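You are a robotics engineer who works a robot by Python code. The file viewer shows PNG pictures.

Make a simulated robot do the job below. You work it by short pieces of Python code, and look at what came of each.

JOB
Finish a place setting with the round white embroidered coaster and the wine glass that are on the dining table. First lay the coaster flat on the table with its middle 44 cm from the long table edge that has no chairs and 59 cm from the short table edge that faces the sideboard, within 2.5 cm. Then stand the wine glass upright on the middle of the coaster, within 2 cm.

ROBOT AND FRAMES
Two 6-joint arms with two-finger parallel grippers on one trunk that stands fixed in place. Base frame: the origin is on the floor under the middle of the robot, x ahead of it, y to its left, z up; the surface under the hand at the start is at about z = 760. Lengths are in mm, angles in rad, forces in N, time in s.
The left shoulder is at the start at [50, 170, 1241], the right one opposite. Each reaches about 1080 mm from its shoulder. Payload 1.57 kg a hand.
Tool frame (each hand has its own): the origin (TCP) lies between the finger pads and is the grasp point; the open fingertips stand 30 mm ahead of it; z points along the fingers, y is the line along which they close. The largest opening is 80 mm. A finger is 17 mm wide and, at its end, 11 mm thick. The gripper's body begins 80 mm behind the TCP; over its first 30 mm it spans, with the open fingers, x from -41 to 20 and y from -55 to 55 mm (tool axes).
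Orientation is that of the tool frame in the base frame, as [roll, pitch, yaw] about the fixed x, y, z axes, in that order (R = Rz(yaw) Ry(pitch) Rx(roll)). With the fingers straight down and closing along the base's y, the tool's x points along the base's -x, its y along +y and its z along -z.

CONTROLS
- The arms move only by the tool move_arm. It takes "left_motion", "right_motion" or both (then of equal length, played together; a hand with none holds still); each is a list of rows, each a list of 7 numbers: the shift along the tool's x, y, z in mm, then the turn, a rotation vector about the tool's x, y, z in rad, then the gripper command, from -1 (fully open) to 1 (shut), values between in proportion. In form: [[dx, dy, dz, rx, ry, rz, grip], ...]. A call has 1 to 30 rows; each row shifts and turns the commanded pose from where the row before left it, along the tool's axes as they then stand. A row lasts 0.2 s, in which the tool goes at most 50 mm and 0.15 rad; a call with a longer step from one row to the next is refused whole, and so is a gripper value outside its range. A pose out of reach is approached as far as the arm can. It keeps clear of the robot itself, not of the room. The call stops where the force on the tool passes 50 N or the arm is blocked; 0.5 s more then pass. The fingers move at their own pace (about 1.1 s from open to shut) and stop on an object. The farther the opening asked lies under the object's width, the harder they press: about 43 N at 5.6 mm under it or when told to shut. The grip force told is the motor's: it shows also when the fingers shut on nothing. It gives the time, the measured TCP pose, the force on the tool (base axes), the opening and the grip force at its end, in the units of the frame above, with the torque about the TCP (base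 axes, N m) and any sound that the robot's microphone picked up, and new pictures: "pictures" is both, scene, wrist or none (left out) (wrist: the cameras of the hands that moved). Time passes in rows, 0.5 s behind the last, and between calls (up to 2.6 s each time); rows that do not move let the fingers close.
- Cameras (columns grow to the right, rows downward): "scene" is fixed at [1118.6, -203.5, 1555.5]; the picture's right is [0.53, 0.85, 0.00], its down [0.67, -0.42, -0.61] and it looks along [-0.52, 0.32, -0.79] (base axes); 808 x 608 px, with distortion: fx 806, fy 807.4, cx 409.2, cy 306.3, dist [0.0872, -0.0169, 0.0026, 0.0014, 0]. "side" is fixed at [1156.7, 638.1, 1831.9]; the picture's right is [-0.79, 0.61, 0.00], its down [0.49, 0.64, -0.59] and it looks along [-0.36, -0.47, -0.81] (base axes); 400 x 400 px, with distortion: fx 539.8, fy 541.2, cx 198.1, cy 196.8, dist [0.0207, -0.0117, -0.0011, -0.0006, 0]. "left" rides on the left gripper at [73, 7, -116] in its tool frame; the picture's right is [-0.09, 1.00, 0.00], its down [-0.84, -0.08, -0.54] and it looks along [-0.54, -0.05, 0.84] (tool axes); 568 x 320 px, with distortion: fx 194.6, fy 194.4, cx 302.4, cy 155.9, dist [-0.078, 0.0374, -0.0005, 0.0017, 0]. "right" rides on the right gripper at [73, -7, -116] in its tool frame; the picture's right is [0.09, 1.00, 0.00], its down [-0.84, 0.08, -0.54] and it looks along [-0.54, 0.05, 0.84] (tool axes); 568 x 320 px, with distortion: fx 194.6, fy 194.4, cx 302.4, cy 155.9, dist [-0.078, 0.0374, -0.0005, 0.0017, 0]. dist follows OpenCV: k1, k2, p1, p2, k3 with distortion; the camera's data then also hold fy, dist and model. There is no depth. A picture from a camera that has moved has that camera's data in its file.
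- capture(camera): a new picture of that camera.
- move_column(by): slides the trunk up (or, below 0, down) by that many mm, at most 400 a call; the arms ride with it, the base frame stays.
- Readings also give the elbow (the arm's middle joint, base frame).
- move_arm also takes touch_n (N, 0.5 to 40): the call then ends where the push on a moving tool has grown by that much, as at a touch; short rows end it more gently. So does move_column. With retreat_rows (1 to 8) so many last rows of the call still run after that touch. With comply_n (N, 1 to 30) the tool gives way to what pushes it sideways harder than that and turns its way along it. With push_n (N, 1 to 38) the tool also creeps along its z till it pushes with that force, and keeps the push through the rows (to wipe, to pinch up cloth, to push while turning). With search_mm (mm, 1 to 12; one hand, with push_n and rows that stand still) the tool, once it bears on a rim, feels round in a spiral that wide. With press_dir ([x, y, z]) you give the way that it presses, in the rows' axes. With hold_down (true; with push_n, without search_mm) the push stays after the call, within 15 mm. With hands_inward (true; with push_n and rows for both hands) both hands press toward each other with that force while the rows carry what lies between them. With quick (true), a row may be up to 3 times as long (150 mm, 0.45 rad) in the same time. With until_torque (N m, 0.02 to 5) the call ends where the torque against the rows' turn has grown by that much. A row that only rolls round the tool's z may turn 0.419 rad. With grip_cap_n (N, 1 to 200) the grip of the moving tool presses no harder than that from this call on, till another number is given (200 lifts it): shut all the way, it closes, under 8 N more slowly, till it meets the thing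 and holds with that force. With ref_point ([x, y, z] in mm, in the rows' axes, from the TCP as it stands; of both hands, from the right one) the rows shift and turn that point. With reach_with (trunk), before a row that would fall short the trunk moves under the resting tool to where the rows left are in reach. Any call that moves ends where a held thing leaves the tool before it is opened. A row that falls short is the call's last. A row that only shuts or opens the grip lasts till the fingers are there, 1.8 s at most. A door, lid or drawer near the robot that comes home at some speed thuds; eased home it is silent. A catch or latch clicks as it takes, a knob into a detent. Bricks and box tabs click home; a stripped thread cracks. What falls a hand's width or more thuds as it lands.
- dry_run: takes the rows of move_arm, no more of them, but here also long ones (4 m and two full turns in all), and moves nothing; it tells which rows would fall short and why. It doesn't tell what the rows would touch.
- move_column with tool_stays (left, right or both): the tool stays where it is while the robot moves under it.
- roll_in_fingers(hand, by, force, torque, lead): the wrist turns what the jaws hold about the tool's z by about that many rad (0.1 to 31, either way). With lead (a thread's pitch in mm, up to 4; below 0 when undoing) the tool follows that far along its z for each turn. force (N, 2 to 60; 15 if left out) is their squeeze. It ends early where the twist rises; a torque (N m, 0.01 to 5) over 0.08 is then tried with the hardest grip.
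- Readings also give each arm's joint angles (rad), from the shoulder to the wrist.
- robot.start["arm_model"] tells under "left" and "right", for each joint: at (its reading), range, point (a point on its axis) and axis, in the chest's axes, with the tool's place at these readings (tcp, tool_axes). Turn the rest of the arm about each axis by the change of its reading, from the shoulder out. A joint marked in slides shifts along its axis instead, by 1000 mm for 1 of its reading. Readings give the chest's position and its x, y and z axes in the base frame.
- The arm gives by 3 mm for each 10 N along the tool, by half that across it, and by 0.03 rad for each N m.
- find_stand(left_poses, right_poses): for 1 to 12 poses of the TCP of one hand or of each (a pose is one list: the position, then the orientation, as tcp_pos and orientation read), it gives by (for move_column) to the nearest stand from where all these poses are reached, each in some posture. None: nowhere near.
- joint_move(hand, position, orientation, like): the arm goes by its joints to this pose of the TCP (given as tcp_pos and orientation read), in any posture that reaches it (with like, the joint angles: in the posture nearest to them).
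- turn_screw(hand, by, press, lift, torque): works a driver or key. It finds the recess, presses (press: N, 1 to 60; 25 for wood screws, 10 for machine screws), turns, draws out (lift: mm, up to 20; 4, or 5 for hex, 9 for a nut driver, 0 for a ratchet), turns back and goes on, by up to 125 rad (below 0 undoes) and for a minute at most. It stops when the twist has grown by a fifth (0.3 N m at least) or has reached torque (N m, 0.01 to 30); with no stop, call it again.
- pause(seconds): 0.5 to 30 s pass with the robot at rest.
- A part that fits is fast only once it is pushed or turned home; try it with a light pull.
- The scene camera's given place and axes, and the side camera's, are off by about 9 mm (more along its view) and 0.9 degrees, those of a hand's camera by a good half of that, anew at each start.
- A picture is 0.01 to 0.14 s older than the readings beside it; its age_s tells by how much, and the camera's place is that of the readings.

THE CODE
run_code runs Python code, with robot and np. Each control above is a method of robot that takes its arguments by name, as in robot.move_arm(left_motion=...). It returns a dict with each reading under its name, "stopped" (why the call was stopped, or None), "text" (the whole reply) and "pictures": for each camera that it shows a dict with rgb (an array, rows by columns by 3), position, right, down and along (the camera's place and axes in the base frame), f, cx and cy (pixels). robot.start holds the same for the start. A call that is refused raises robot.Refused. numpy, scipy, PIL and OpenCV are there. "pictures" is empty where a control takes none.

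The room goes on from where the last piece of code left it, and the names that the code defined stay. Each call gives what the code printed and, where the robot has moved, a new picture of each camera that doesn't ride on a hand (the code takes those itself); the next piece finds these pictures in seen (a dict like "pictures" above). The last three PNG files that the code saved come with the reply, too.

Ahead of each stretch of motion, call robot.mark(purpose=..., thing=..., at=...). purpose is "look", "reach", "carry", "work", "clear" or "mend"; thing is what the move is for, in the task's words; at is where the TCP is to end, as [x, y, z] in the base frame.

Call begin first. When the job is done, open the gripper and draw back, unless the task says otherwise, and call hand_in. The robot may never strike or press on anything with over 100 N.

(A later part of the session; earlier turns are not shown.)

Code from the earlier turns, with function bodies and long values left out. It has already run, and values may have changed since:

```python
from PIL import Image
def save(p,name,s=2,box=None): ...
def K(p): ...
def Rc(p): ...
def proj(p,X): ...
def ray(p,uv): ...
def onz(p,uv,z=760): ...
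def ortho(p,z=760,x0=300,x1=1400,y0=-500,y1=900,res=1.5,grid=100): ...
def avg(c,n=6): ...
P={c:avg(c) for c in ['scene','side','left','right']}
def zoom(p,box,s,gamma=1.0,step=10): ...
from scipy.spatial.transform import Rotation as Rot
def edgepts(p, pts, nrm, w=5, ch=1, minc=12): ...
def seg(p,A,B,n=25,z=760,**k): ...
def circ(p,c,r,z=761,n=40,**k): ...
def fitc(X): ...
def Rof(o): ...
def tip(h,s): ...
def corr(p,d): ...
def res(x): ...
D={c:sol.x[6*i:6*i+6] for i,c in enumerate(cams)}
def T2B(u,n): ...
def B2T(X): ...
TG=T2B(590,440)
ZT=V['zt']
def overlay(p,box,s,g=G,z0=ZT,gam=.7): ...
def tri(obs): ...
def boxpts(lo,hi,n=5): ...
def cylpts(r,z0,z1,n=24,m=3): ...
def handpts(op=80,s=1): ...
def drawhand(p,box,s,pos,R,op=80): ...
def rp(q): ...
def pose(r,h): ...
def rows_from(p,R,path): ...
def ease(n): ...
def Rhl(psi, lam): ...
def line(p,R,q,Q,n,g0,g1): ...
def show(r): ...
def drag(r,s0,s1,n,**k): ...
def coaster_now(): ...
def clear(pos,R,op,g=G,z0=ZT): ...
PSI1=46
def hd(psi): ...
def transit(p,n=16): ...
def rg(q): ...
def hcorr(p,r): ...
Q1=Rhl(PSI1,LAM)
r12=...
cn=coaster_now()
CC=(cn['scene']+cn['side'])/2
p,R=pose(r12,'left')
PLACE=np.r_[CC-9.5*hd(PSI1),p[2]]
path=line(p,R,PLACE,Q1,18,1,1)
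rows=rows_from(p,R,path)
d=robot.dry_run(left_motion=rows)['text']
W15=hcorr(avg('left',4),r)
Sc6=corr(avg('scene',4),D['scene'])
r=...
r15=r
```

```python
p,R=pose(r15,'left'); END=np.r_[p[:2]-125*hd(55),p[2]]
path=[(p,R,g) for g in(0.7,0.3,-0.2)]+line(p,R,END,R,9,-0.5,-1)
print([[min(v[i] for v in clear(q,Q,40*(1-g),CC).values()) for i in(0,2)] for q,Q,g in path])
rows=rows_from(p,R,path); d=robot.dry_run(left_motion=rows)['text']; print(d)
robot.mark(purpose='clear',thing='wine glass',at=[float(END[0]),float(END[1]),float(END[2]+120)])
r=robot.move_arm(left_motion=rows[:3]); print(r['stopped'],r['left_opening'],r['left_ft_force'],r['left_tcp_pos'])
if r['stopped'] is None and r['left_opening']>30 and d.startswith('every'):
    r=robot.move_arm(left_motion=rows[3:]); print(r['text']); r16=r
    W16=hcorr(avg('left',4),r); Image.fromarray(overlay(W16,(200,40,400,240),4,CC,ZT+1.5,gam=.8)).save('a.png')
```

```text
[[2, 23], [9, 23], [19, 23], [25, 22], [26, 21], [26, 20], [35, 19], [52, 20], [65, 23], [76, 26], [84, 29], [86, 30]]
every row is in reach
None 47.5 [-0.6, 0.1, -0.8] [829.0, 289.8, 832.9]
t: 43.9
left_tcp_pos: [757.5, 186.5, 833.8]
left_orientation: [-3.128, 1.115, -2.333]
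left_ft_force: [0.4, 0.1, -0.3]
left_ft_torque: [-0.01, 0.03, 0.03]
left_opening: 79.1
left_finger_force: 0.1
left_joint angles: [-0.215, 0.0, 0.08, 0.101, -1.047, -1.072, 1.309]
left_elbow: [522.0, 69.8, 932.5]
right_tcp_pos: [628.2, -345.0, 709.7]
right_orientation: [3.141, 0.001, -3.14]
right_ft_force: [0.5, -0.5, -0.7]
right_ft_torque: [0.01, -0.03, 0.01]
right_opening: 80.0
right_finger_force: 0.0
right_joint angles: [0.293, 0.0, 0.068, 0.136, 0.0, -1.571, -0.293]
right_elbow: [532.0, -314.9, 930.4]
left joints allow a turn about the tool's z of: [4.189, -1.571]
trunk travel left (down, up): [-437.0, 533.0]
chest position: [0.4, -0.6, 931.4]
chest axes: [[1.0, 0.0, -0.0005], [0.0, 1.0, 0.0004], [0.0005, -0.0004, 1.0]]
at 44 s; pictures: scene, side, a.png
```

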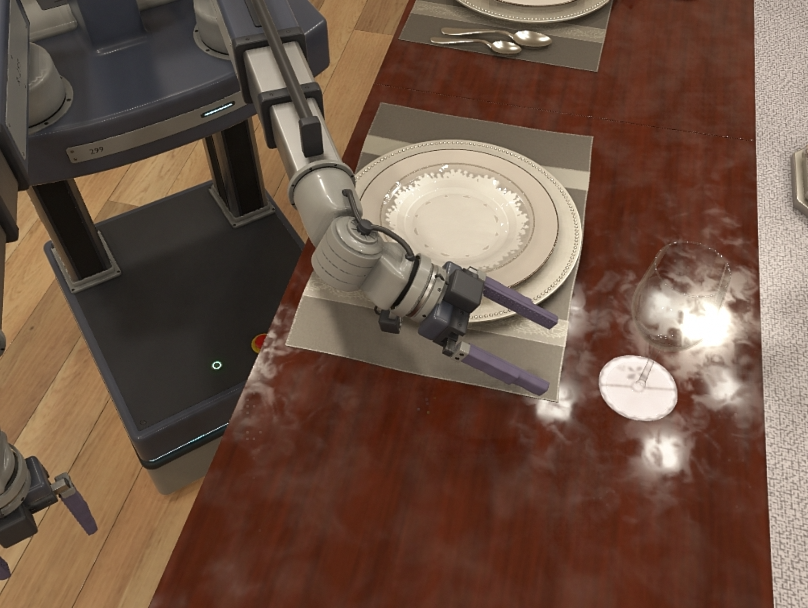

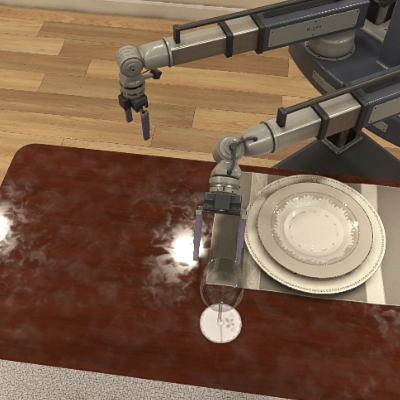

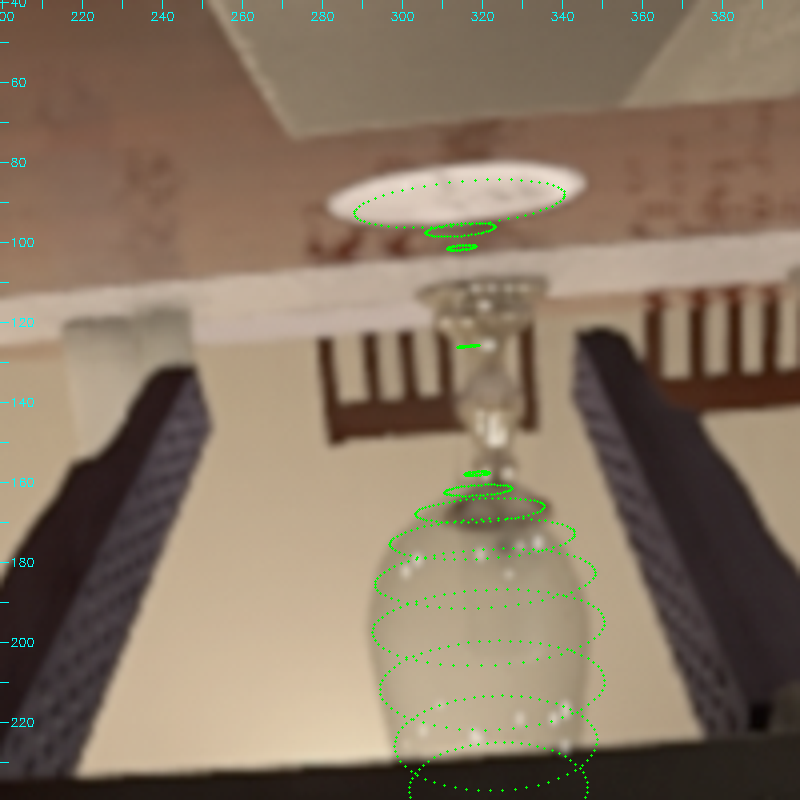

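```python
print(min(min(v[0] for v in clear(pose(r16,'left')[0]+[0,0,dz],pose(r16,'left')[1],80,CC).values()) for dz in range(0,200,20)))
r=robot.move_column(by=180); print(r['stopped'],r['left_tcp_pos'],r['right_tcp_pos'],r['left_ft_force'])
cn=coaster_now()
Sc7=corr(avg('scene',6),D['scene']); Sd7=corr(avg('side',6),D['side'])
Image.fromarray(np.hstack([zoom(Sc7,(580,225,750,435),4,1.2),overlay(Sc7,(580,225,750,435),4,CC,ZT+1.5,gam=1.2)])).save('a.png')
Image.fromarray(overlay(Sd7,(170,240,270,360),7,CC,ZT+1.5,gam=.9)).save('b.png')
Image.fromarray(np.clip(np.abs(Sc7['rgb'].astype(int)-P['scene']['rgb'])*4,0,255).astype(np.uint8)).save('c.png')
```

```text
61
None [758.0, 186.0, 1013.1] [628.2, -343.9, 890.0] [-0.1, 0.5, -1.0]
scene [835.4 294.9] [586.5 439.5]
side [835.5 295.3] [586.7 439.8]
at 46 s; pictures: scene, side, a.png, b.png, c.png
```

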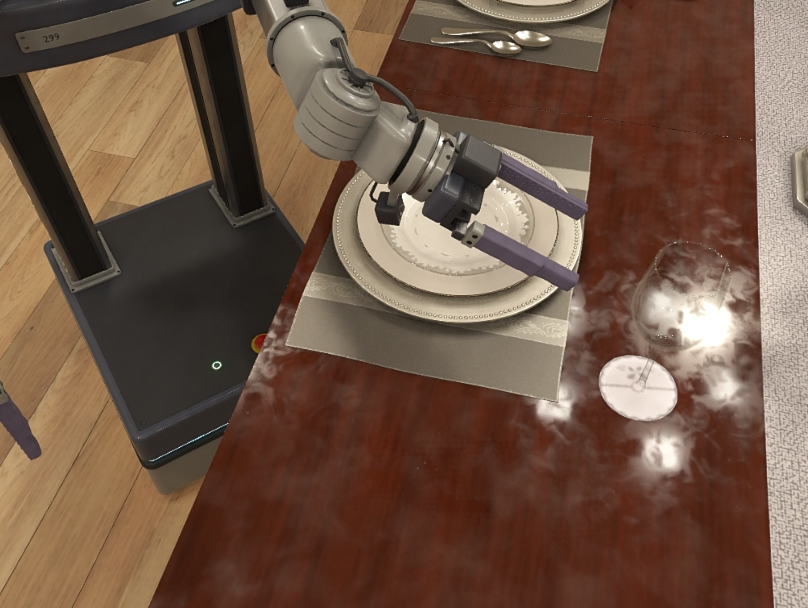

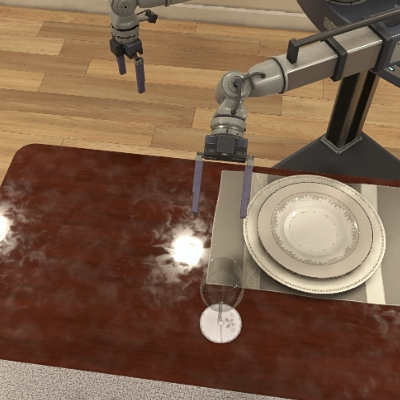

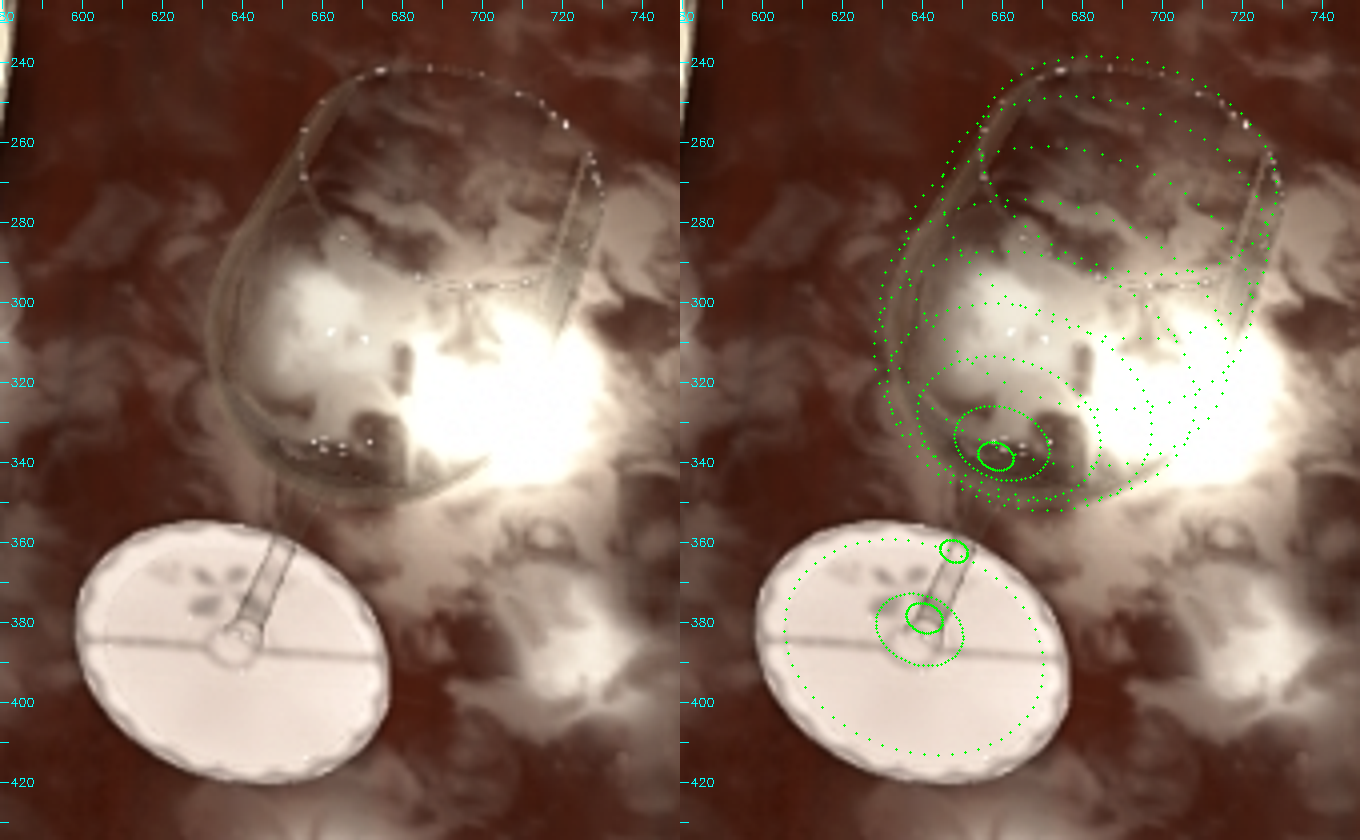

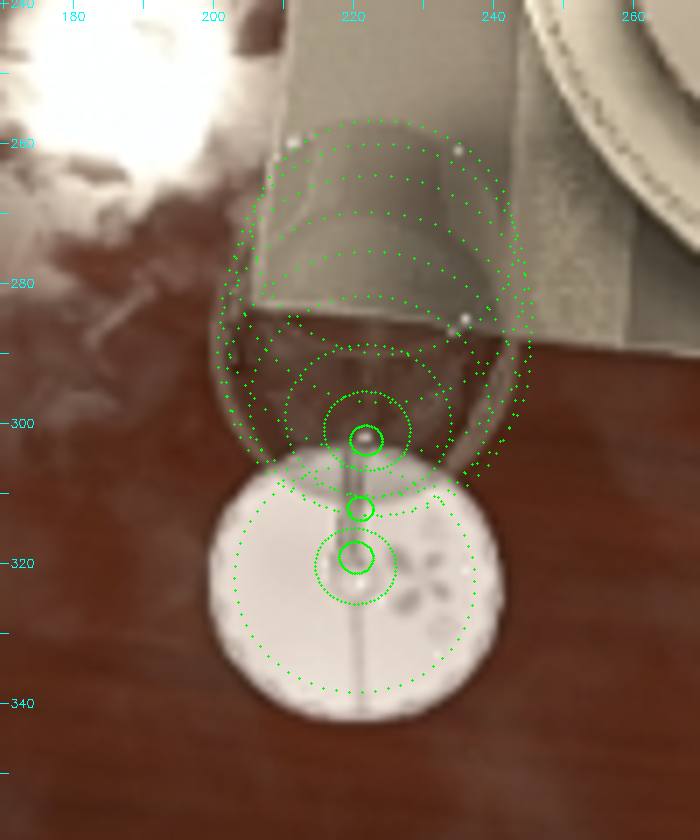

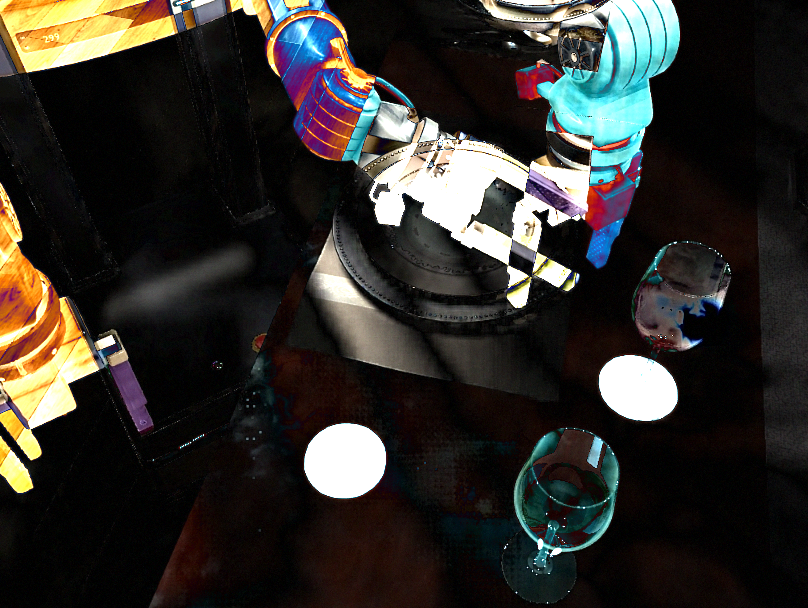

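Request:
hand_in()

```text
Handed in.
```

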